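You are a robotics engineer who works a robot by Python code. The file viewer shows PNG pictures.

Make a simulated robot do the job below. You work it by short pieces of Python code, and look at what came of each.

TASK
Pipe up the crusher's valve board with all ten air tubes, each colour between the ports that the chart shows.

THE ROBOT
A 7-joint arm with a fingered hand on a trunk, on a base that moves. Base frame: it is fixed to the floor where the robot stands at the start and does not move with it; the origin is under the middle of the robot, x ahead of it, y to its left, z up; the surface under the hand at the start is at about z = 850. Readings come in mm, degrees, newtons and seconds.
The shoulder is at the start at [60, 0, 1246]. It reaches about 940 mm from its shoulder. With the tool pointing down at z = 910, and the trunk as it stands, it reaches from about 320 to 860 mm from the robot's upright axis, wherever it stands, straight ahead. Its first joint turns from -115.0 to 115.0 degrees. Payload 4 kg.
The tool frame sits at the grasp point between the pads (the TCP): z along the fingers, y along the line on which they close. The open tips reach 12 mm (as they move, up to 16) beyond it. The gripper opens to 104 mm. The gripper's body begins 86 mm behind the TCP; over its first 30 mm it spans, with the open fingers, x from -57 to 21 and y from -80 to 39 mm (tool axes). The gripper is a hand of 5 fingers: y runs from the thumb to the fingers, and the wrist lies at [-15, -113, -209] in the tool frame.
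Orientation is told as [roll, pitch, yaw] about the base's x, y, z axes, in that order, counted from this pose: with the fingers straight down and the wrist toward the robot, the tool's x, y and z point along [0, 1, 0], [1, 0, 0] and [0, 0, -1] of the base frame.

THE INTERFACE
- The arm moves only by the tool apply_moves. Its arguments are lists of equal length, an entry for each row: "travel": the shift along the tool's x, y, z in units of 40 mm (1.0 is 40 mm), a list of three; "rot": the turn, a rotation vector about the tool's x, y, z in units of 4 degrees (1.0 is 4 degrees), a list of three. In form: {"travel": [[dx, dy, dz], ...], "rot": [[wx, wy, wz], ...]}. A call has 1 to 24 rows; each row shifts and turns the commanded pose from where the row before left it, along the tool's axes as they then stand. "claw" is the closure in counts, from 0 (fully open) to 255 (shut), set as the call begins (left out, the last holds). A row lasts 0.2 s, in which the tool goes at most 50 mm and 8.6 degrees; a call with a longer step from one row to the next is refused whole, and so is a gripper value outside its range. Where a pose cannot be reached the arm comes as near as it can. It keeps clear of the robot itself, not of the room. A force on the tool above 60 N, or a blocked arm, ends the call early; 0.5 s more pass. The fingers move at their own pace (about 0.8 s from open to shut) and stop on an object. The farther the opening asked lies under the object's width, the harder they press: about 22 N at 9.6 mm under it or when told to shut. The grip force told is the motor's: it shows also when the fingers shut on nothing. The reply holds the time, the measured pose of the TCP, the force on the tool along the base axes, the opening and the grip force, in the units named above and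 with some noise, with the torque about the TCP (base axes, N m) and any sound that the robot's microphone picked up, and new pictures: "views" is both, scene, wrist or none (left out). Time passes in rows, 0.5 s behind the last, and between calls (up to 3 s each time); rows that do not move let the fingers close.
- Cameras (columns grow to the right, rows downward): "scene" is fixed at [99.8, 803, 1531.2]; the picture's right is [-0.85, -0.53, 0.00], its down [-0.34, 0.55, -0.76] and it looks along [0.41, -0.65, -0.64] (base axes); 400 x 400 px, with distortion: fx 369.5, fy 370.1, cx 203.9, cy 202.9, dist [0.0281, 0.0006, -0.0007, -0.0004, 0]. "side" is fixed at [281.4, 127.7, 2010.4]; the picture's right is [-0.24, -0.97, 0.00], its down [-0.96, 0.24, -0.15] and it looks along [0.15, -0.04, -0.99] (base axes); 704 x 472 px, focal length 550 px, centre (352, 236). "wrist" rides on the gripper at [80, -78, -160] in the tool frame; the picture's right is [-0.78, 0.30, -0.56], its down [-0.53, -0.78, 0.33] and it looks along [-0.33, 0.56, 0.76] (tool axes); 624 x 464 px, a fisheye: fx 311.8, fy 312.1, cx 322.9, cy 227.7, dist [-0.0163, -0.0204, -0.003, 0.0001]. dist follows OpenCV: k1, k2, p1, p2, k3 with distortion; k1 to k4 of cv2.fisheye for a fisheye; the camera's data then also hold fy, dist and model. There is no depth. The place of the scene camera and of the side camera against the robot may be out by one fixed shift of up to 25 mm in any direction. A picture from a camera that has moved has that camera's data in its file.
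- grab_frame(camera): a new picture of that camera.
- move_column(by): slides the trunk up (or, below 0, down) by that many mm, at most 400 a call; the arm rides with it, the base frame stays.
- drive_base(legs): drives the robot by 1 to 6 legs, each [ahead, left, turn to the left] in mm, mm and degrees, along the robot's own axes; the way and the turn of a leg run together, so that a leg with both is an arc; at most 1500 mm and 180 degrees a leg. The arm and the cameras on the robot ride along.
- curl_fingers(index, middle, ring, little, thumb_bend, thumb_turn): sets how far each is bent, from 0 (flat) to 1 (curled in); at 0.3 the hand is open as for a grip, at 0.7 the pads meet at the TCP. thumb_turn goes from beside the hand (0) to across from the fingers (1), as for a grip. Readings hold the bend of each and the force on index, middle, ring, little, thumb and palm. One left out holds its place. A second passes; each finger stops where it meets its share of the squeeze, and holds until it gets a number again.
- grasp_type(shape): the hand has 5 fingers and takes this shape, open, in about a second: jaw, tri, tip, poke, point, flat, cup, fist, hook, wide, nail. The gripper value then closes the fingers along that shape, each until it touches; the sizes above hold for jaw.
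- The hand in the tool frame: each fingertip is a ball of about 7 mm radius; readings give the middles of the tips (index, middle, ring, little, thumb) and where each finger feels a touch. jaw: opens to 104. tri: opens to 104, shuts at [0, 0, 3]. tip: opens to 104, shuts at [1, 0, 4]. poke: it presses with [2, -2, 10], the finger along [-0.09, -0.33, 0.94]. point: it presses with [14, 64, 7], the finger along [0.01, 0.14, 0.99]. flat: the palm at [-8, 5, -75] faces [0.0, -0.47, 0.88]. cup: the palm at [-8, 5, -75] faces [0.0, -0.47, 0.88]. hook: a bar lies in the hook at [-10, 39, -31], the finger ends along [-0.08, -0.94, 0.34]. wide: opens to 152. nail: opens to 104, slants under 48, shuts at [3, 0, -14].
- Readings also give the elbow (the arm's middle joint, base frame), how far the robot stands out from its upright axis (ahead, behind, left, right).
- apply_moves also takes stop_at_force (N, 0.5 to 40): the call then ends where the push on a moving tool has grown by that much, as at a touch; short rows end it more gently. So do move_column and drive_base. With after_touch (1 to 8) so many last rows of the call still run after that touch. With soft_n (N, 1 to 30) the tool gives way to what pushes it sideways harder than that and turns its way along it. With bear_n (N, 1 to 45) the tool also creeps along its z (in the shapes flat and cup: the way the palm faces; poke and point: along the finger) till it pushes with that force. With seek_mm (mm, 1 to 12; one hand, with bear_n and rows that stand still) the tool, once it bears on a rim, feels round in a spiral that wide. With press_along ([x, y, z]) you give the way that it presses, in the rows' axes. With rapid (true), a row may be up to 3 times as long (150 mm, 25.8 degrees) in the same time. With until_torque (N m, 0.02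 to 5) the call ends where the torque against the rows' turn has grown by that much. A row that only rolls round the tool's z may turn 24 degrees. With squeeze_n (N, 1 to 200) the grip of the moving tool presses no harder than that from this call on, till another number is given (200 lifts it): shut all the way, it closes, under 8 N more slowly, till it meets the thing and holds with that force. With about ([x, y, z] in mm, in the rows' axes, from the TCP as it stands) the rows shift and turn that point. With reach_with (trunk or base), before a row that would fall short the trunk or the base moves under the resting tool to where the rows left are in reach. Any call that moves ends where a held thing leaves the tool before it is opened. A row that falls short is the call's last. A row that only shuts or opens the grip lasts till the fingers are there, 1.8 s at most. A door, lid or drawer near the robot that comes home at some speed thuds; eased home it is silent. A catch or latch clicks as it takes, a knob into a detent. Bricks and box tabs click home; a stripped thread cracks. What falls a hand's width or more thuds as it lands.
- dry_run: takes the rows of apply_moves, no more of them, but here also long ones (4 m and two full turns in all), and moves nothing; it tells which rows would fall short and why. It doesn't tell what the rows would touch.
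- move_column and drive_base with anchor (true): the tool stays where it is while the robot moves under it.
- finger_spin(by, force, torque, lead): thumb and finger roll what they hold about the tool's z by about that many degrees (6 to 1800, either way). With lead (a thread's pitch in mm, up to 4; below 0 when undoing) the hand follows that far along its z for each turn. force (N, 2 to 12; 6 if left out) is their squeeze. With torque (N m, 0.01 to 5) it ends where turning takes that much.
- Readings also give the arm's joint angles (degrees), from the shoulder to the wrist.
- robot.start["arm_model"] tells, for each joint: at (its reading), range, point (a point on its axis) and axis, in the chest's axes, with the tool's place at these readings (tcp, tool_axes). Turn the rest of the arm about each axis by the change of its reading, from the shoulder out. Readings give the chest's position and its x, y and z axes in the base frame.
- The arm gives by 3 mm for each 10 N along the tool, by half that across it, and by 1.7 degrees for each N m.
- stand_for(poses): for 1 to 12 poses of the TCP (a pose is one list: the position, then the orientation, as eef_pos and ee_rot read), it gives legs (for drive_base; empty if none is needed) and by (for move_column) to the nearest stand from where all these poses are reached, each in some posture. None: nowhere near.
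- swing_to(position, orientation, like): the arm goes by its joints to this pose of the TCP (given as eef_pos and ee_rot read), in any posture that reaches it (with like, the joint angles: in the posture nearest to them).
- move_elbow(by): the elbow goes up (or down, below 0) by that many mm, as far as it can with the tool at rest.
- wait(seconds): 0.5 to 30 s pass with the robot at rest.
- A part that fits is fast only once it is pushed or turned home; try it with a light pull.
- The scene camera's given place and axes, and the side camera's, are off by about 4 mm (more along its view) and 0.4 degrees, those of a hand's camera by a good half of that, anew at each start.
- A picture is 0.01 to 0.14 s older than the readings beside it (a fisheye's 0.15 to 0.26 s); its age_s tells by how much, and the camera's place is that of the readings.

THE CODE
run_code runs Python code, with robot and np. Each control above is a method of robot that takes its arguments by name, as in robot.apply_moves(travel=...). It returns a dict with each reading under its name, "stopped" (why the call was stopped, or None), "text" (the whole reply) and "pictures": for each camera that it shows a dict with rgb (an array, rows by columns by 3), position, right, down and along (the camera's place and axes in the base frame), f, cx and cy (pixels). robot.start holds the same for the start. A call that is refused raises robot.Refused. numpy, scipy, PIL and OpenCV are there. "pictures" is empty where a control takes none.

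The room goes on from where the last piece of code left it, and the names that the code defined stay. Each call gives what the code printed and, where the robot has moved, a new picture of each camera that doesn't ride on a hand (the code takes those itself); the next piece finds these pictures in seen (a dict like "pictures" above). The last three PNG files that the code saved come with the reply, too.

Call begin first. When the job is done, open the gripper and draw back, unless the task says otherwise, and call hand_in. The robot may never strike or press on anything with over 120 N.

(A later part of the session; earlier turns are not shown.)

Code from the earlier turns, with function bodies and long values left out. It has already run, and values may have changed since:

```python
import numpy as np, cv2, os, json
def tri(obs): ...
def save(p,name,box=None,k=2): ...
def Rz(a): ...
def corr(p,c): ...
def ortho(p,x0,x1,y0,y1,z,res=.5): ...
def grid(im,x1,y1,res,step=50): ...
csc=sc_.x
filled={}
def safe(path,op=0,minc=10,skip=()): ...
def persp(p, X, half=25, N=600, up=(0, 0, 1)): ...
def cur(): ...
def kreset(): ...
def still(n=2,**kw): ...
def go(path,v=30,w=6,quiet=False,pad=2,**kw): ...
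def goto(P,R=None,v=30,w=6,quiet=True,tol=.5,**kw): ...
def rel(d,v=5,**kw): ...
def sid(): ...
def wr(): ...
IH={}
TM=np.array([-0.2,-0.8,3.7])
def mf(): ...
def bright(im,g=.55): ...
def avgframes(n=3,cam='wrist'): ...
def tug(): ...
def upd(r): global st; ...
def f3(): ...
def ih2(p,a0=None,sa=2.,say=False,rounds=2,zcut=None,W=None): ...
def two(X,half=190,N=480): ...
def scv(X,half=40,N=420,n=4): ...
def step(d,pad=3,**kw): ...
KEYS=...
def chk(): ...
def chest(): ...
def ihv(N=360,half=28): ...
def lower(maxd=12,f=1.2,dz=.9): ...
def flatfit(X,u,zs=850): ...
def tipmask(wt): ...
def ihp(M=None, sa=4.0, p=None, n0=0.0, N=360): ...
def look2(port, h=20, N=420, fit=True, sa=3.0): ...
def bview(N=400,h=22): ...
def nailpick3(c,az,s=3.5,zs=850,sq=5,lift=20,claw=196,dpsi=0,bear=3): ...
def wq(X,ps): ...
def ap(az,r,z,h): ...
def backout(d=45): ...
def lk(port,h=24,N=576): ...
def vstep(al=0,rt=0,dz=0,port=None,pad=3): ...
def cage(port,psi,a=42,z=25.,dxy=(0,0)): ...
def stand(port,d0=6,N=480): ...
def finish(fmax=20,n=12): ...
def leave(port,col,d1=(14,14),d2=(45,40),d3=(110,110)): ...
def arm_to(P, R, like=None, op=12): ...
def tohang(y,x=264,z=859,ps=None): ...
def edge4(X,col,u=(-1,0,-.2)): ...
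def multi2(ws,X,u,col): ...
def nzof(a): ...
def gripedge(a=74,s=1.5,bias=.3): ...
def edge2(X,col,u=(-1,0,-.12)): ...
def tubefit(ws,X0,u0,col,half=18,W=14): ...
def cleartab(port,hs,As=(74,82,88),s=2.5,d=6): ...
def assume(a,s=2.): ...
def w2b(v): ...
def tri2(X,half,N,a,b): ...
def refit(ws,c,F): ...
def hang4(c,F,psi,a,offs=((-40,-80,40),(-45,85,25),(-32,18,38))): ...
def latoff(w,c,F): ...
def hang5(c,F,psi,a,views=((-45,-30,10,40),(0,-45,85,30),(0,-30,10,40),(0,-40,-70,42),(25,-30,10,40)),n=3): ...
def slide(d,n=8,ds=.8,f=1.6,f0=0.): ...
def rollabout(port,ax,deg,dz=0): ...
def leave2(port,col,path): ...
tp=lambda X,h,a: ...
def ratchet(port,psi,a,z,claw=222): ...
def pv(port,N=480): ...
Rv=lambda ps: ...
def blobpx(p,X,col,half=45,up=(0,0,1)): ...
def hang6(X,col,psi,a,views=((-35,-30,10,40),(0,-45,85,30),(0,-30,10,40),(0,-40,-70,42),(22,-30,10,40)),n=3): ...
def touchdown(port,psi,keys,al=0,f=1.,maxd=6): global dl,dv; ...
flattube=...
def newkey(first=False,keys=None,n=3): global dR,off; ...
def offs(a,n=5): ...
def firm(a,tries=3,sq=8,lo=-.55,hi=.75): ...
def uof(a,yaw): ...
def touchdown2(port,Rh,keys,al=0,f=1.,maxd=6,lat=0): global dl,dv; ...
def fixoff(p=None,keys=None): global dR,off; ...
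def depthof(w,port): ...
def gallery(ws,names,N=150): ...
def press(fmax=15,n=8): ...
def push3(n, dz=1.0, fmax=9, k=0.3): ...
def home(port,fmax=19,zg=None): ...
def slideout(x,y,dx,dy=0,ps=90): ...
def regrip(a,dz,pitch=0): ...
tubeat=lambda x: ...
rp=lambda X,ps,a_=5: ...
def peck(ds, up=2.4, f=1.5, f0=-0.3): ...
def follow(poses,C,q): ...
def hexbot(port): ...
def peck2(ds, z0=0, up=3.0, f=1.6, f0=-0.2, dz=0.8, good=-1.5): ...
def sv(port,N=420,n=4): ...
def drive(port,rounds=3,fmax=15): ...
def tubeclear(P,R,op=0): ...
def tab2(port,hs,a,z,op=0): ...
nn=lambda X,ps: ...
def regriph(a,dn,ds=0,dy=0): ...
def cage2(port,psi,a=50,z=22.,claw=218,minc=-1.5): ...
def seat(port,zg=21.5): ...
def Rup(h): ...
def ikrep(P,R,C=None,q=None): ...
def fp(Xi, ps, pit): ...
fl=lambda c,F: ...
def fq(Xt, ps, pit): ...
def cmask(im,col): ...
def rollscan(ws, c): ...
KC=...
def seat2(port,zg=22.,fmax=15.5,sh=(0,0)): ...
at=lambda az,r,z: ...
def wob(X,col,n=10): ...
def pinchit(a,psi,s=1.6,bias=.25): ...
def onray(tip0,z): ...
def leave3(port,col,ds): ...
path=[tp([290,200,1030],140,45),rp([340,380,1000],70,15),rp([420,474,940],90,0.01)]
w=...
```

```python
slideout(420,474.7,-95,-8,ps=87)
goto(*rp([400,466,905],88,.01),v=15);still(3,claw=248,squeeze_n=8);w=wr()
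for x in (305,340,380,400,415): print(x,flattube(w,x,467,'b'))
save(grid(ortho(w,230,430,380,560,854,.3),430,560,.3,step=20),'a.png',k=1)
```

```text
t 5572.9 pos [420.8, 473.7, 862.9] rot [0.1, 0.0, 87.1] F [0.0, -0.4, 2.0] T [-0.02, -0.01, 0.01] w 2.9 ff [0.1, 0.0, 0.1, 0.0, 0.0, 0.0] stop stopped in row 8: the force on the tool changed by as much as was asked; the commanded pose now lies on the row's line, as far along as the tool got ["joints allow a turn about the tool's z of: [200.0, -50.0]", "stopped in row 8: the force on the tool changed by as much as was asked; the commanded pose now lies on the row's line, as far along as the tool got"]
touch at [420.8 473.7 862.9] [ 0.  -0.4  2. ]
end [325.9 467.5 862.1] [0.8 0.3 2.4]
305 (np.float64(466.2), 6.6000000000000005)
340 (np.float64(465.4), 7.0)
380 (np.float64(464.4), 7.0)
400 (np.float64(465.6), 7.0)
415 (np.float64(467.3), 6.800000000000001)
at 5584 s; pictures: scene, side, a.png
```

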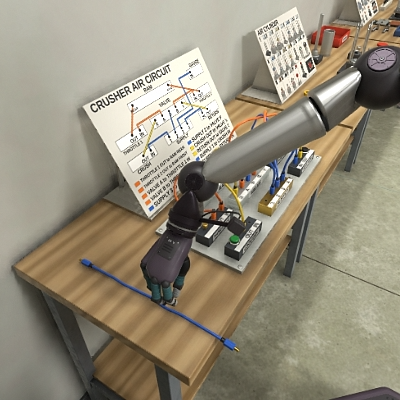

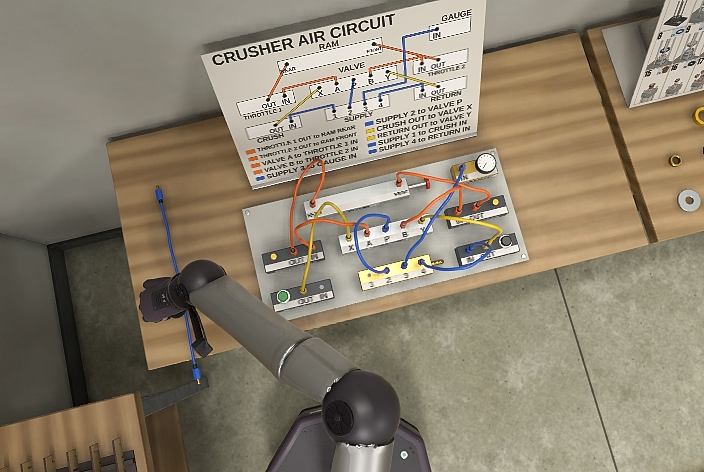

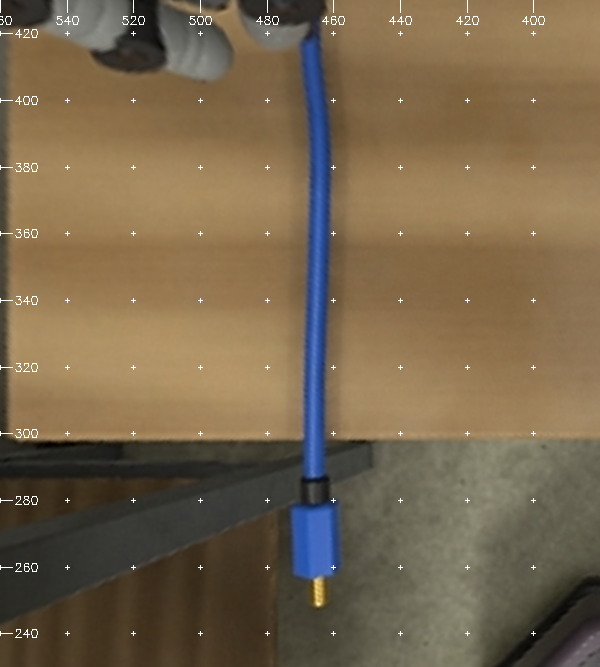

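```python
slideout(398,465.4,-68,-4,ps=92)
poses=[rp([310,462,905],88,.01),rp([385,510,905],80,.01),rp([385,520,890],60,.01),rp([385,430,905],100,.01)]
ws=[]
if safe(poses,op=12,minc=8):
    for P,R in poses: goto(P,R,v=20);still(2);ws.append(wr())
ws2=ws+[corr(avgframes(4,'scene'),csc)]
for x in (335,360,385):
    try: tubefit(ws2,[x,462,862],[1,0,0],'b',half=10)
    except Exception as e: print(x,e)
save(np.hstack([bright(persp(w,[340,462,858],70,350)['rgb'],.8) for w in ws]),'a.png',k=1)
```

```text
t 5587.2 pos [396.1, 465.5, 861.9] rot [0.0, 0.0, 91.8] F [0.1, -0.4, 1.6] T [0.01, 0.02, 0.01] w 3.9 ff [0.1, 0.1, 0.0, 0.0, 0.0, 0.0] stop stopped in row 8: the force on the tool changed by as much as was asked; the commanded pose now lies on the row's line, as far along as the tool got ["joints allow a turn about the tool's z of: [220.0, -70.0]", "stopped in row 8: the force on the tool changed by as much as was asked; the commanded pose now lies on the row's line, as far along as the tool got"]
touch at [396.1 465.5 861.9] [ 0.1 -0.4  1.6]
end [331.3 461.9 862.7] [0.8 0.3 3.1]
tube [335.  461.  860.5] az 2.2 el 6.6 n 34 rms 0.14 dia 6.8
tube [360.  463.5 861.8] az 6.7 el 0.5 n 36 rms 2.18 dia 6.8
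tube [385.  464.1 861.5] az -2.9 el -1.0 n 32 rms 1.68 dia 6.8
at 5602 s; pictures: scene, side, a.png
```

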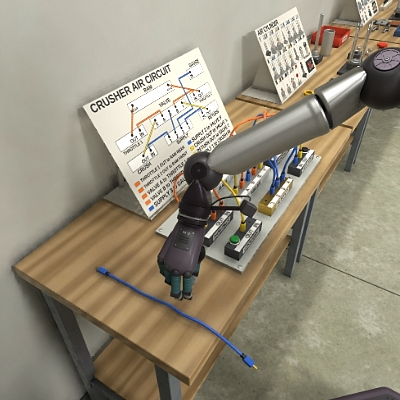

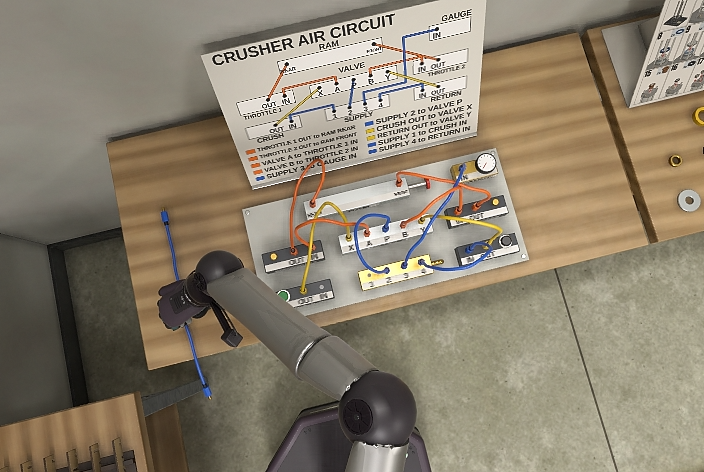

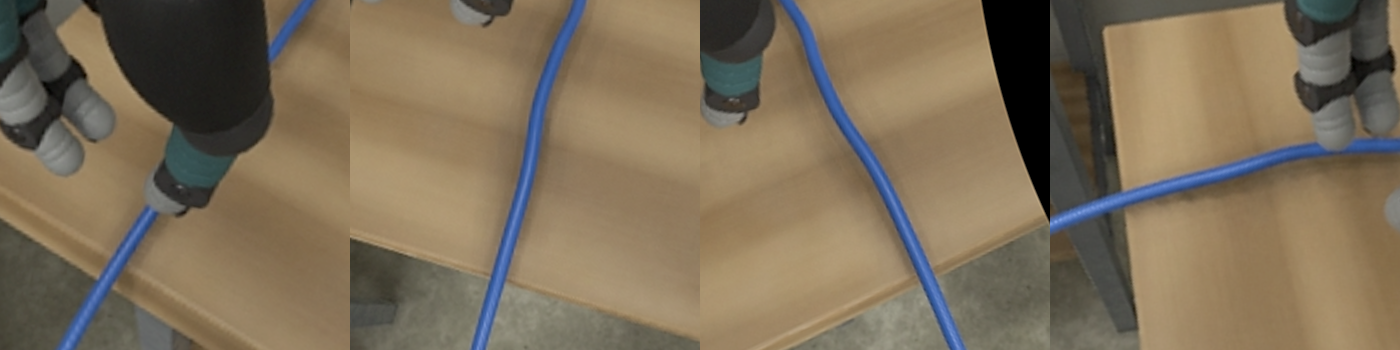

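```python
Xr=np.array([366,463.8,858.])
path=[rp(Xr+[0,0,35],92,.01),rp(Xr+[0,0,4],92,.01)]
if safe(path,op=11,minc=2):
    go(path[:1],v=15,quiet=True);goto(*path[1],v=6,tol=.4)
    lower(8,f=1.5,dz=.9);step([0,0,.6],pad=1);print(cur()[0]+cur()[1]@TM,mf())
    still(8,claw=252,squeeze_n=8);f3();ims=[bright(persp(wr(),Xr,45,400)['rgb'],.8)]
    rel([8,-2,25],v=5,quiet=True);f3();ims.append(bright(persp(wr(),Xr+[8,-2,25],45,400)['rgb'],.8))
    save(np.hstack(ims+[scv([360,460,860],170,400)['rgb']]),'a.png',k=1)
```

```text
lowered 5.4 [0.5, 0.3, 0.4, 0.4, 0.9, 2.1] [0.5 0.1 1.6]
[365.8 463.7 857.3] [0.6 0.4 1.2]
bend [0.69, 0.7, 0.7] ff [0.0, 3.2, 0.9] tips [[8.9, 3.7, 4.7], [-9.4, 4.7, 5.0], [0.1, -11.1, 4.2]] ['touch: [-, [-12.2, 3.7, 13.5], -, -, [4.0, -14.1, 13.3]]'] F [0.7, 0.8, 4.4]
bend [0.69, 0.7, 0.7] ff [0.0, 0.0, 0.0] tips [[8.9, 3.7, 4.7], [-9.4, 4.7, 5.0], [0.1, -11.1, 4.2]] [] F [-0.3, 0.3, 0.3]
at 5615 s; pictures: scene, side, a.png
```

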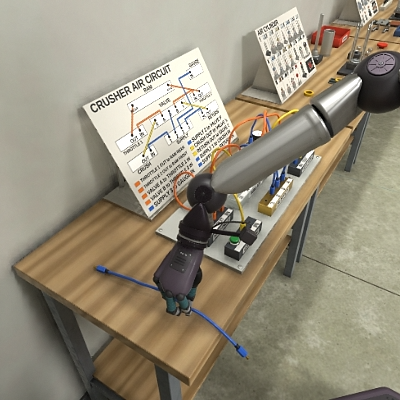

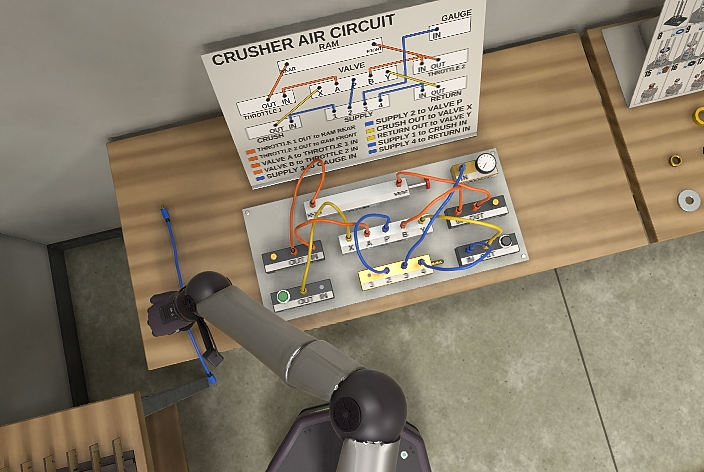

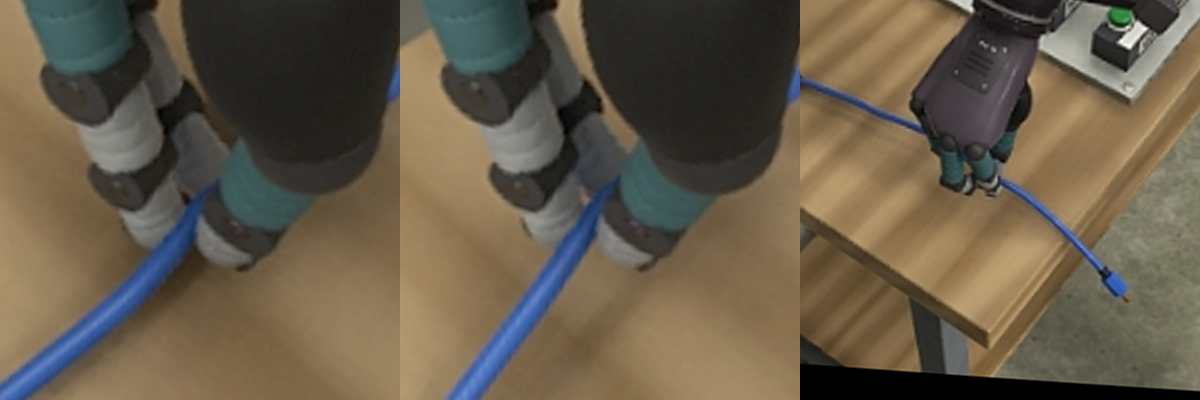

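```python
still(2,claw=254,squeeze_n=4)
path=[rp([395,450,940],92,.01),rp([420,430,1000],92,.01),rp([460,420,1040],92,.01)];ims=[]
if safe(path+[rp([515,410,1020],92,.01),rp([515,410,968],92,.01)],op=0,minc=10):
    go(path,v=8,quiet=True);still(3);ims.append(scv([480,410,930],170,500)['rgb'])
    go([rp([515,410,1030],92,.01),rp([515,410,968],92,.01)],v=7,quiet=True);still(2);ims.append(scv([480,410,930],170,500)['rgb'])
    save(np.hstack(ims),'a.png',k=1);f3()
```

```text
bend [0.69, 0.7, 0.7] ff [0.0, 0.0, 0.0] tips [[9.3, 2.6, 3.7], [-8.0, 5.2, 4.8], [0.1, -11.1, 4.2]] [] F [-0.4, -1.0, -0.6]
at 5628 s; pictures: scene, side, a.png
```

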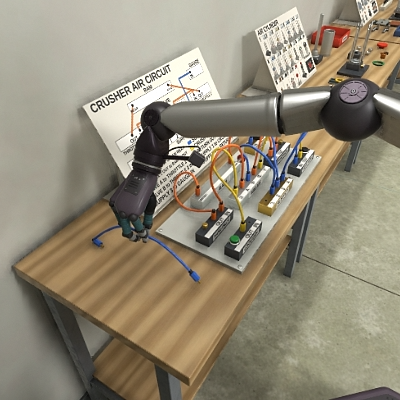

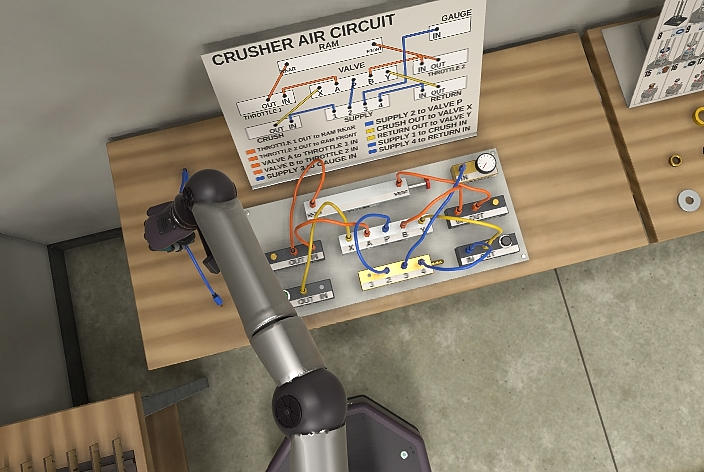

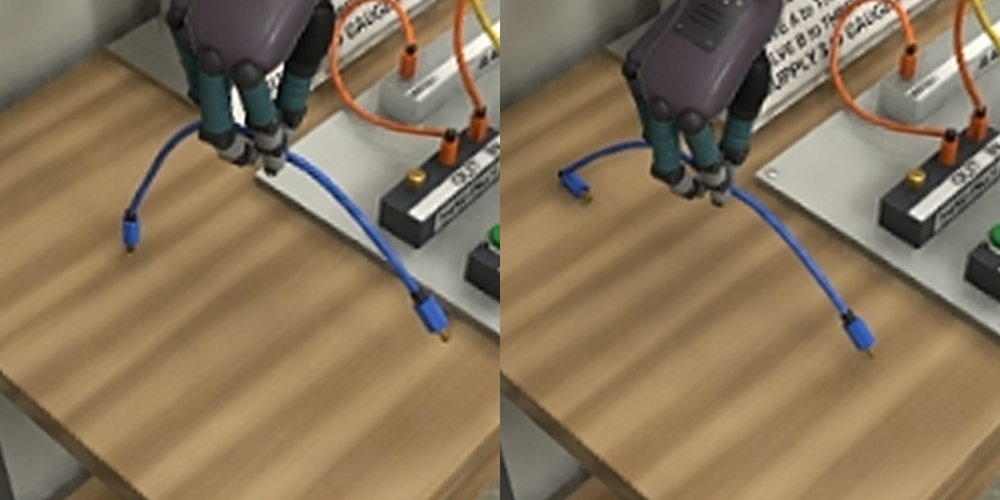

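```python
path=[rp([480,420,1070],90,.01),rp([450,430,1075],40,.01),rp([440,430,1075],-10,.01),rp([430,420,1075],-50,.01),rp([420,405,1075],-80,.01)]
path2=[rp([400,385,1070],-92,.01),rp([380,380,1020],-92,.01),rp([380,380,965],-92,.01)]
if safe(path+path2,op=0,minc=10):
    go(path[:1],v=8,quiet=True);go(path[1:],v=8,w=3.5,quiet=True);still(3);i1=scv([420,410,960],200,500)['rgb'];f3()
    save(np.hstack([i1,persp(sid(),[420,410,960],200,500,up=(1,0,0))['rgb']]),'a.png',k=1)
```

```text
bend [0.69, 0.7, 0.7] ff [0.0, 0.0, 0.0] tips [[9.3, 2.6, 3.7], [-8.0, 5.2, 4.8], [0.1, -11.1, 4.2]] [] F [0.2, 0.6, -0.1]
at 5644 s; pictures: scene, side, a.png
```

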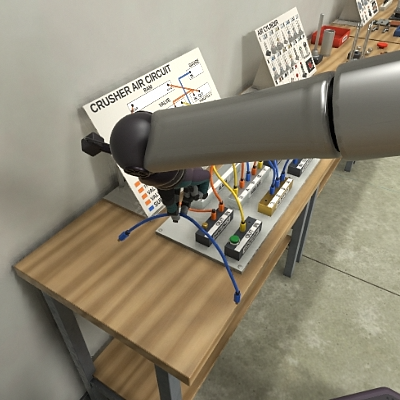

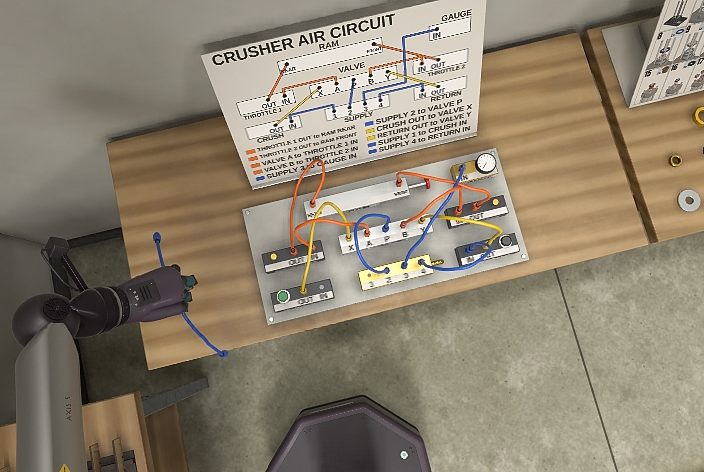

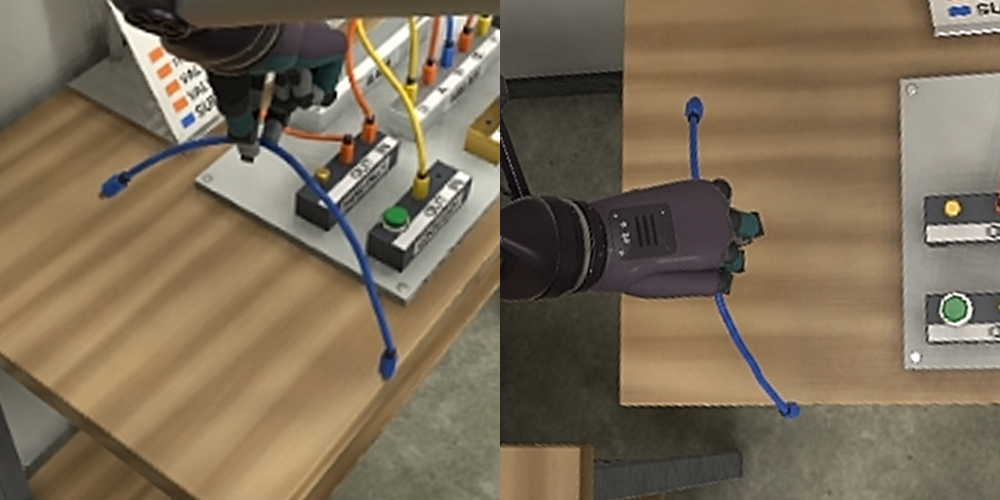

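```python
path=[rp([400,390,1065],-95,.01),rp([385,388,1020],-95,.01),rp([385,388,970],-95,.01),rp([403,388,928],-95,.01),rp([423,388,885],-95,.01),rp([427,388,868],-95,.01)]
if safe(path,op=0,minc=8):
    go(path,v=8,w=3,quiet=True);still(4)
w=wr();save(np.hstack([scv([380,390,860],180,560)['rgb'],persp(sid(),[380,390,860],220,560,up=(1,0,0))['rgb']]),'a.png',k=1)
```

```text
at 5653 s; pictures: scene, side, a.png
```

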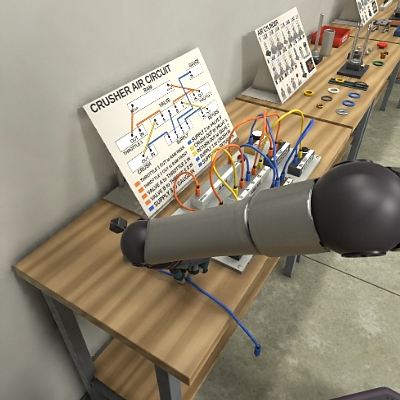

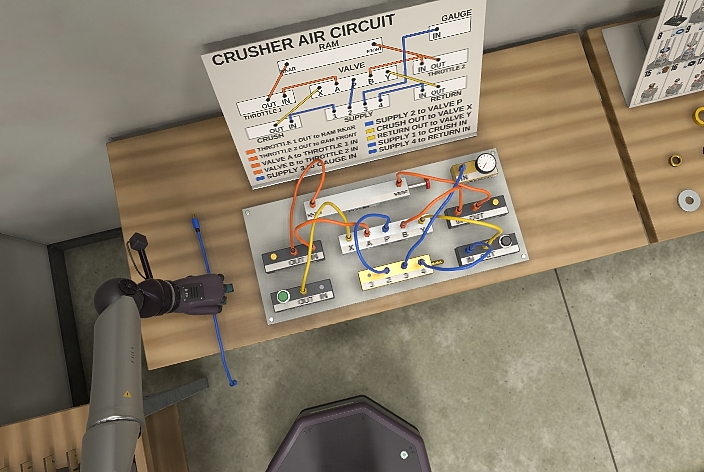

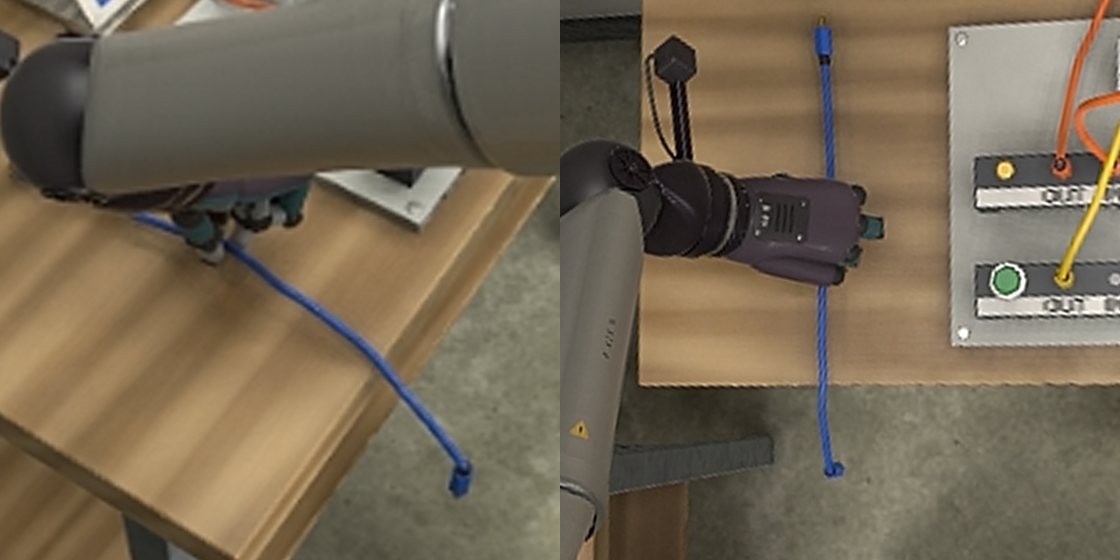

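```python
go([rp([437,388,866],-95,.01),rp([438,388,861.5],-95,.01)],v=3,quiet=True);print(mf())
for c_ in (240,225,205): still(3,claw=c_,squeeze_n=12)
rel([0,0,50],v=8,quiet=True)
path=[rp([380,385,980],-60,.01),rp([330,390,1000],0,.01),rp([300,390,1000],60,10)]
if safe(path,op=12,minc=20): go(path,v=25,quiet=True);still(3)
wa=wr();chk()
va=persp(wa,[232,402,785],70,450);vb=scv([232,402,785],70,450);save(np.hstack([bright(va['rgb'],.8),vb['rgb']]),'a.png',k=1)
P2,R2=rp([230,398,1000],95,76)
ok=arm_to(P2,R2,like=[31.,71,25,138,-51,-73,-118])
```

```text
[ 0.2  0.2 -0. ]
ff [0.1, 0.0, 0.1] tips [[9.0, 17.2, 3.5], [-9.1, 16.9, 4.1], [-0.2, -18.0, 3.2]] F [ 0.  -0.1  0.2] q [-29.0, 40.0, -27.0, 116.0, -78.0, -38.0, 36.0]
q [31.0, 72.0, 25.0, 138.0, -51.0, -73.0, -118.0]
at 5672 s; pictures: scene, side, a.png
```

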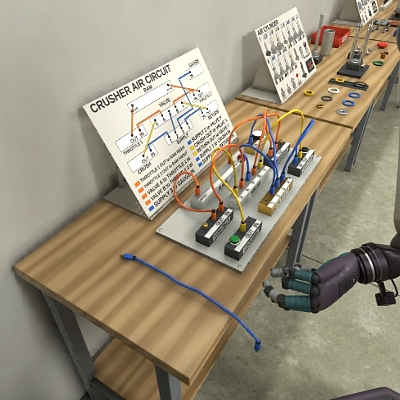

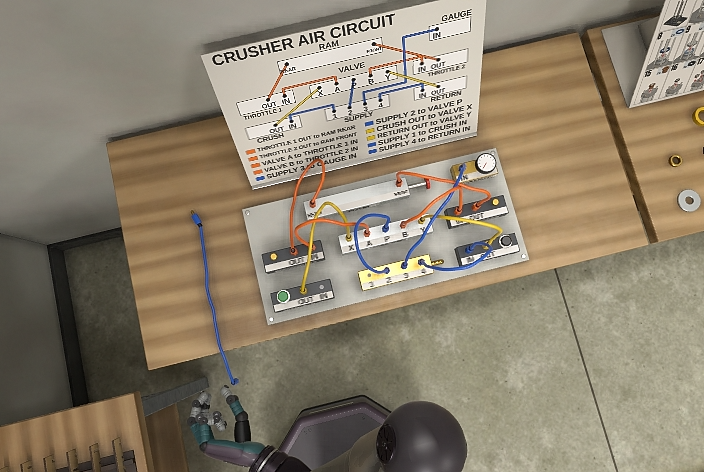

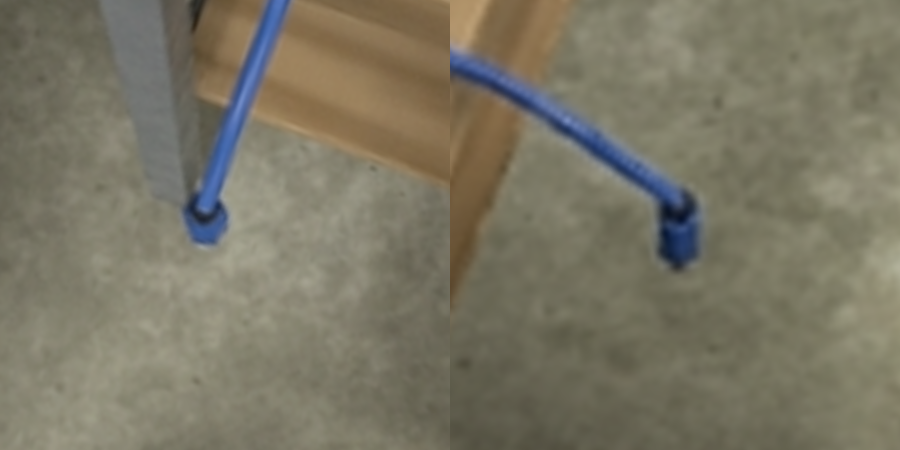

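```python
Xh,er=tri([(va,[207,224]),(vb,[229,235])]);print(Xh,er)
path=[rp([190,398,960],95,76),rp([165,402,890],95,76),rp([165,404,835],95,76)]
if safe(path,op=12,minc=20):
    go(path,v=25,quiet=True);print(chest()[0]);upd(robot.move_column(by=float(1192-chest()[0][2]),anchor=True));kreset();still(2)
    ims=hang6(Xh,'b',95,76)
    if ims is not None:
        print(IH['ec'],IH['eF'][:,2],rollscan(IH['ws'],IH['ec']));save(np.hstack(ims),'a.png',k=1)
```

```text
[229.3 406.9 788.2] [0.9876477070326409, 0.9851051821814117]
[-205.1  263.2 1242.2]
multi [231.9 406.9 791.5] u [  -1.1   -0.6 -100. ] px [1.6 1.1 0.5 1.3 1.3] rolls [ 14.  16.  12.  15. -28.] e [0.06, 0.07, 0.09, 0.06, 0.44]
refit [231.5 406.9 791.5] [  -1.    -0.7 -100. ] [1.6 1.1 0.4 1.3 0.8] [0.06, 0.07, 0.09, 0.07, 0.37]
flats az 13.354452421256
[231.5 406.9 791.5] [-0. -0. -1.] (12, [14, 13, 12, 29, 55])
at 5691 s; pictures: scene, side, a.png
```

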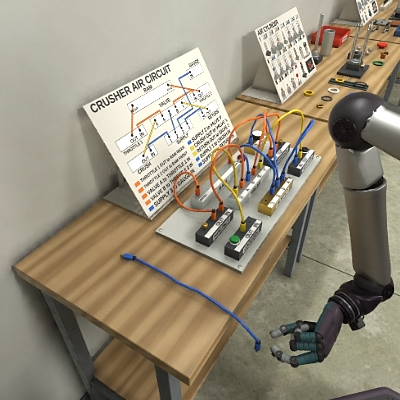

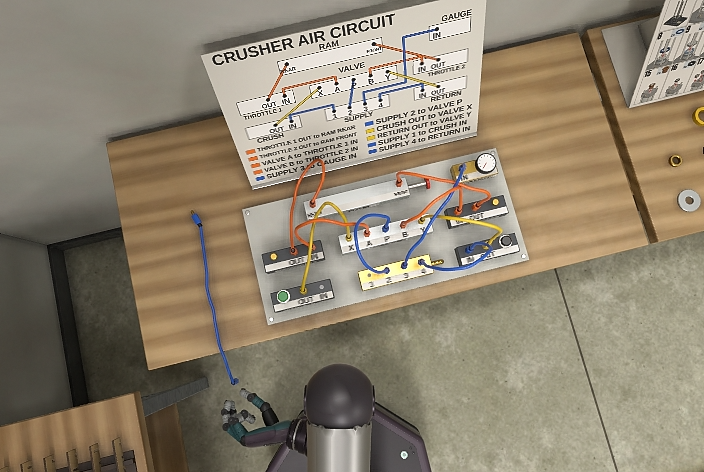

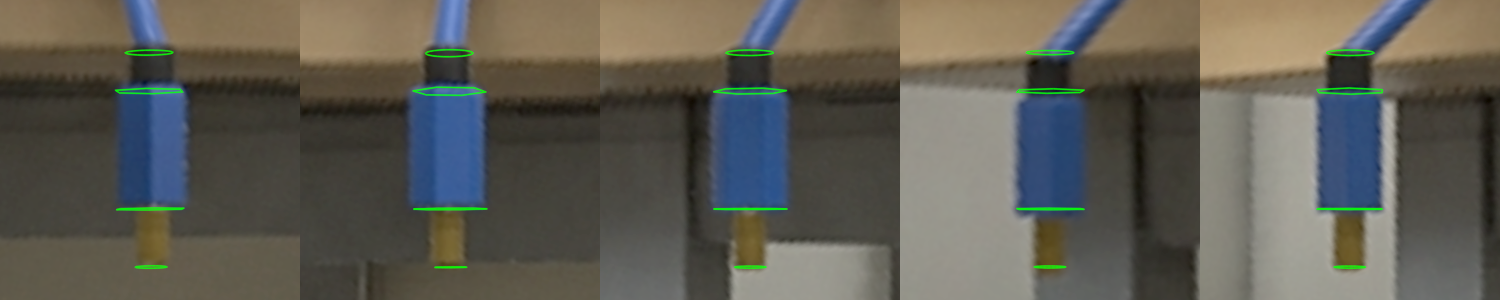

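```python
pinchit(82,73,s=1.8,bias=.2)
```

```text
[(55.0, 'mid', 'table'), (58.8, 'index', 'table')] [-81.6   0.6  73.4]
a 82.1 yaw 0.3 s 3.2 c [ 3.  -1.   3.9] tip [24.6 -0.8  6.9] e 0.10
feel [-1.4 -2.2  0.1] [2.  1.9 3.8]
bend [0.67, 0.67, 0.67] ff [2.0, 1.9, 3.8] tips [[9.0, 10.0, 3.6], [-7.7, 10.1, 5.0], [0.3, -12.5, 2.7]] ['touch: [[8.2, 5.1, 2.0], [-6.0, 6.6, 2.8], -, -, [0.9, -7.3, 2.9]]'] F [-0.2, -0.4, 0.5]
a 83.0 yaw -7.5 s 3.5 c [ 3.3 -0.5  4.1] tip [24.8 -3.3  6.7] e 0.16
offs [-1.4 -2.3  0.3] mean -0.80 [1.9 1.9 3.7] [10.0, 9.8, -12.5]
offs [-0.  -1.2  0.4] mean -0.09 [2.6 2.8 5.4] [10.0, 9.8, -12.5]
offs [-1.3 -2.1 -1.1] mean -1.39 [3.3 3.5 6.8] [10.0, 11.7, -12.1]
bend [0.68, 0.67, 0.67] ff [3.3, 3.5, 6.7] tips [[9.0, 10.0, 3.6], [-8.8, 11.7, 4.0], [0.1, -12.1, 3.1]] ['touch: [[7.3, 5.3, 2.3], [-7.6, 6.3, 2.3], -, -, [0.9, -7.4, 2.1]]'] F [0.1, -0.4, 0.5]
a 81.5 yaw -8.0 s 3.0 c [3.  0.2 4.1] tip [24.3 -2.8  7.3] e 0.18
at 5703 s; pictures: scene, side, a.png
```

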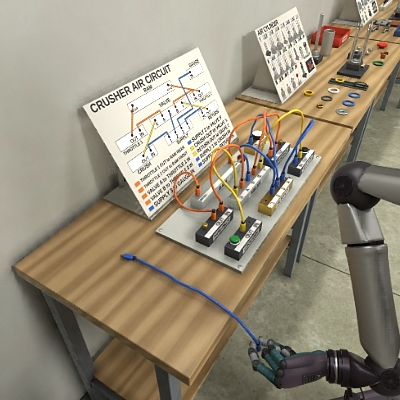

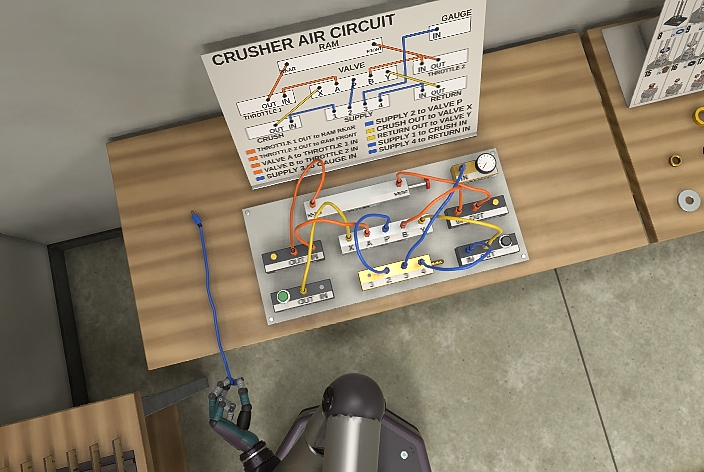

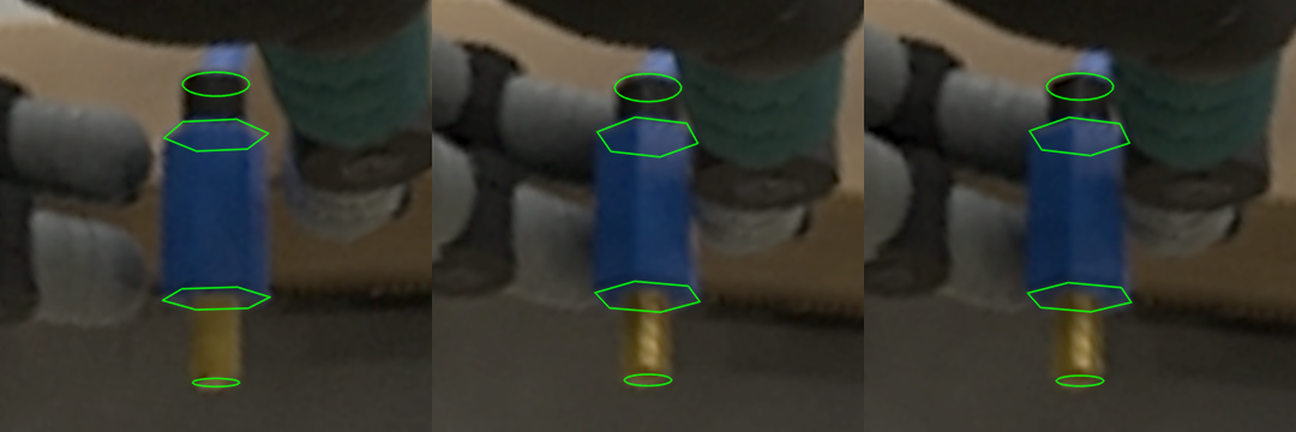

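```python
for i in range(3): still(4);m,Ff=offs(82,4)
f3();ih2(avgframes(2),82,3.);save(ihv(),'a.png',k=1.2)
```

```text
offs [-1.6 -2.1 -1.6] mean -1.73 [3.3 3.5 6.7] [10.0, 11.7, -12.1]
offs [-1.6 -2.3 -1.1] mean -1.53 [3.4 3.4 6.8] [10.0, 9.8, -12.1]
offs [-1.8 -2.6 -1.2] mean -1.70 [3.5 3.4 7. ] [10.0, 9.8, -12.1]
bend [0.67, 0.67, 0.67] ff [3.4, 3.3, 7.1] tips [[9.0, 10.0, 3.6], [-9.3, 9.8, 4.2], [0.1, -12.1, 3.1]] ['touch: [[8.9, 5.1, 2.6], [-7.8, 6.3, 2.5], -, -, [1.0, -7.5, 1.8]]'] F [-0.2, -0.4, 0.0]
a 81.5 yaw -6.5 s 3.3 c [3.2 0.4 4.2] tip [24.6 -2.1  7.4] e 0.16
at 5709 s; pictures: scene, side, a.png
```

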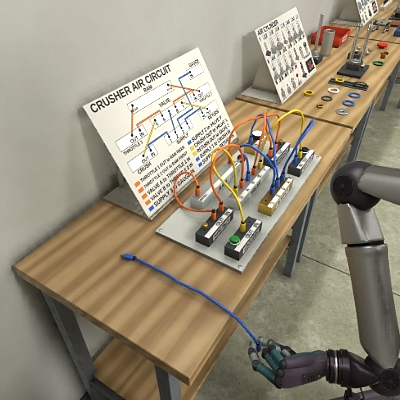

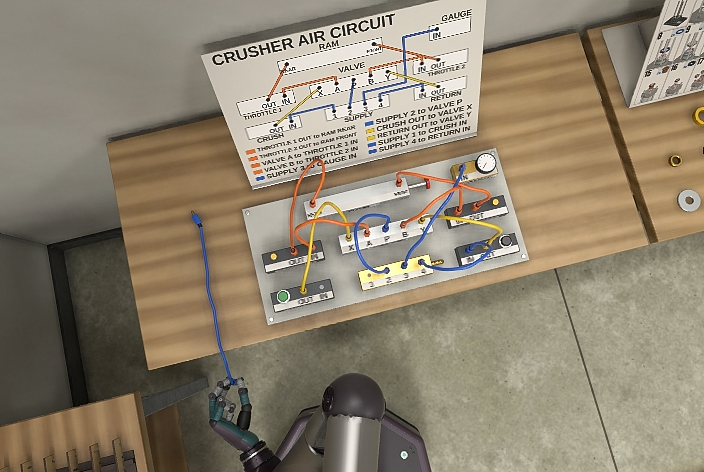

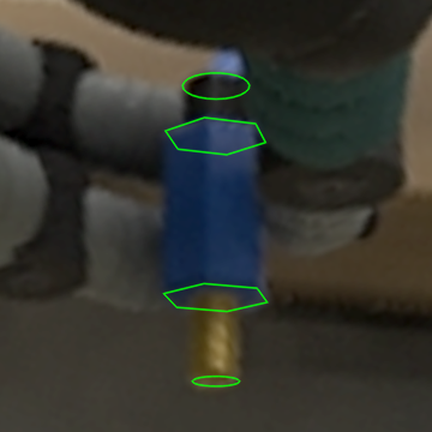

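```python
def release_hang():
    still(3,squeeze_n=3);still(6,claw=205,squeeze_n=12);IH['held']=False
    p_,R_=cur();n=R_[:,2]*[1,1,0];n/=np.linalg.norm(n)
    go([(p_-n*25,R_),(p_-n*40+[0,0,5],R_)],v=6,quiet=True);still(5)
release_hang()
ims=hang6(IH['ec']+[0,0,-3],'b',90,76)
if ims is not None:
    print(IH['ec'],IH['eF'][:,2],rollscan(IH['ws'],IH['ec']));save(np.hstack(ims),'a.png',k=1)
```

```text
multi [230.4 407.8 790.6] u [   0.4   -0.4 -100. ] px [0.9 1.2 0.4 0.7 0.7] rolls [-29.  30. -10. -14. -28.] e [0.05, 0.07, 0.08, 0.08, 0.07]
refit [230.3 407.9 790.6] [   0.3   -0.5 -100. ] [1.  1.1 0.3 0.6 0.7] [0.05, 0.07, 0.06, 0.08, 0.07]
flats az 53.02554358398528
[230.3 407.9 790.6] [ 0. -0. -1.] (55, [55, 56, 57, 0, 3])
at 5728 s; pictures: scene, side, a.png
```

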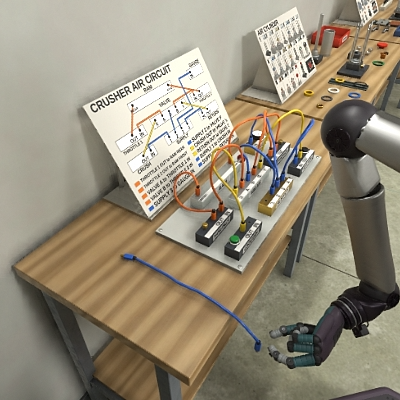

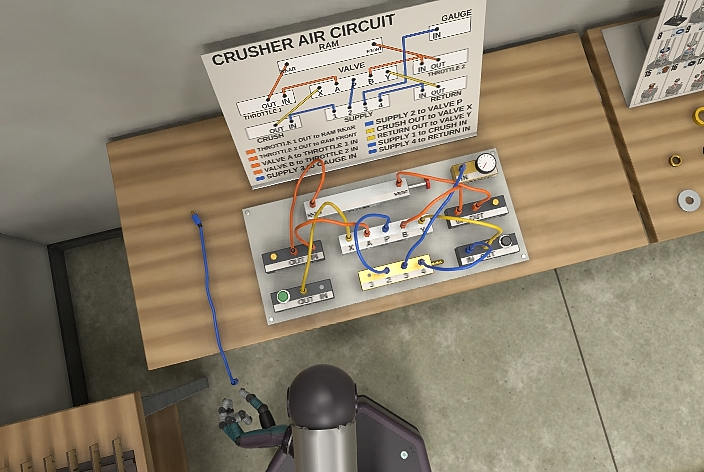

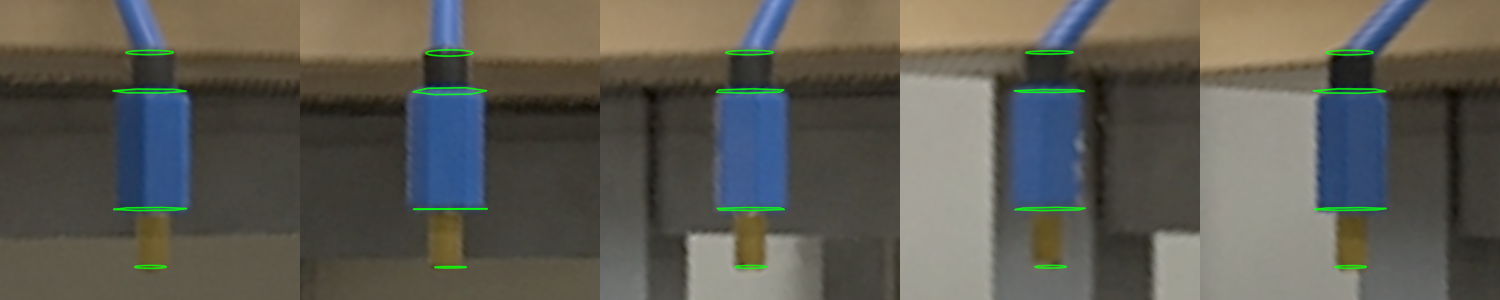

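```python
IH['eF']=Rz(2)@IH['eF']
pinchit(82,115,s=1.3,bias=.2)
```

```text
[(56.6, 'thumb', 'table'), (68.2, 'mid', 'table')] [-82.    0.3 115. ]
a 82.4 yaw 0.5 s 0.8 c [ 0.6 -1.9  4.1] tip [22.2 -1.7  7. ] e 0.15
feel [ 0.2 -1.6  1.4] [1.7 1.3 2.8]
bend [0.67, 0.67, 0.65] ff [1.9, 1.2, 2.9] tips [[9.1, 11.1, 4.0], [-9.5, 10.4, 3.5], [-1.3, -14.1, 2.9]] ['touch: [[9.5, 5.2, 3.6], [-8.3, 4.4, 2.8], -, -, [0.0, -8.1, 5.2]]'] F [-0.9, -0.6, -0.6]
a 81.4 yaw -2.4 s 0.9 c [ 0.6 -2.4  4. ] tip [22.2 -3.3  7.3] e 0.15
offs [ 0.  -0.6  2. ] mean 0.85 [1.8 1.1 2.9] [11.1, 10.4, -14.1]
offs [-1.8 -1.2  1.2] mean -0.16 [2.6 2.2 4.8] [10.0, 10.3, -13.2]
offs [-1.4 -0.7  0.9] mean -0.08 [3.6 3.  6.5] [9.7, 9.9, -13.2]
bend [0.68, 0.68, 0.66] ff [3.6, 3.1, 6.5] tips [[9.4, 9.7, 4.3], [-8.5, 9.9, 3.9], [-0.3, -13.2, 3.0]] ['touch: [[10.3, 4.9, 2.9], [-9.4, 3.6, 2.8], -, -, [-0.3, -7.8, 3.9]]'] F [0.8, 0.0, -0.6]
a 80.6 yaw -0.3 s 0.7 c [ 0.4 -2.3  3.9] tip [21.9 -2.4  7.5] e 0.18
at 5739 s; pictures: scene, side, a.png
```

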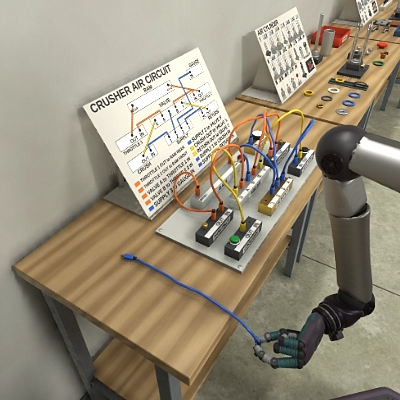

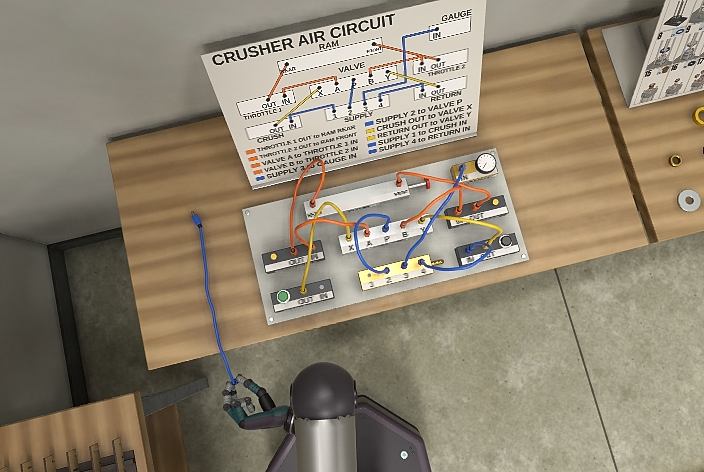

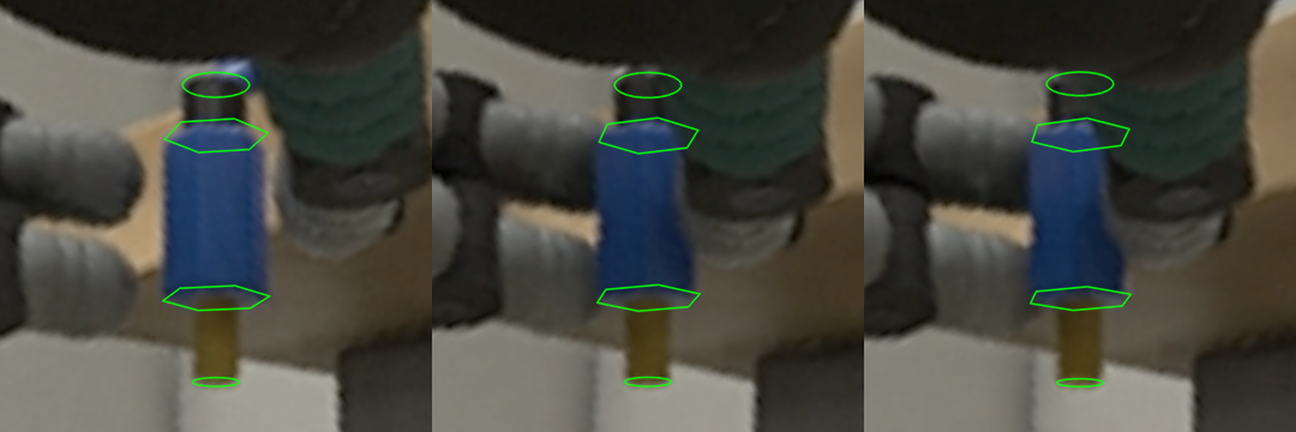

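```python
upd(robot.move_column(by=48));kreset();still(1)
path=[tp([228,402,895],204,82),tp([260,370,950],202,82),tp([300,290,975],202,80),tp([325,215,975],203,72),tp([358,176,945],205,81)]
if safe(path,op=0,minc=8):
    go(path[:2],v=10,w=3,quiet=True);offs(82,2)
    go(path[2:4],v=10,w=3,quiet=True);m,Ff=offs(82,2);off=np.zeros(3);dR=np.eye(3)
    if np.isfinite(m) and abs(m)<1.5:
        im=newkey(keys=KC[:3]);KN=KC[:3]+[KEYS[-1]];print(off)
        goto(*path[4],v=7,w=3);im=newkey(keys=KN);KN.append(KEYS[-1]);print(off)
        offs(82,4);ih2(avgframes(3),81,2.);i2=ihv(N=464);save(np.hstack([im,i2]),'b.png',k=1.2)
chk();save(two([400,250,920],150,560),'a.png',k=1)
```

```text
offs [-1.2 -0.7  0.9] mean -0.02 [3.3 3.5 6.7] [9.7, 9.9, -13.2]
offs [-1.6 -0.6  1.1] mean 0.02 [3.5 3.3 6.8] [9.7, 9.9, -13.2]
rloc [0.7 0.4 0.5] [0.19, -0.15, 0.15] n 148 near 82 med px 0.07
[0.7 0.4 0.5]
rloc [-0.4  0.6  0.6] [0.22, -0.0, 0.04] n 145 near 96 med px 0.06
[-0.4  0.6  0.6]
offs [-1.1 -0.   1.8] mean 0.63 [3.1 1.7 5.8] [9.7, 8.7, -13.4]
a 79.0 yaw 3.3 s 1.1 c [ 1. -3.  4.] tip [22.4 -1.7  8.2] e 0.14
ff [3.1, 1.8, 5.7] tips [[9.4, 9.7, 4.3], [-9.5, 8.7, 4.1], [1.1, -13.4, 2.4]] F [-0.5  0.5  0.1] q [27.0, 77.0, -14.0, 85.0, -90.0, -96.0, -66.0]
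at 5753 s; pictures: scene, side, b.png, a.png
```

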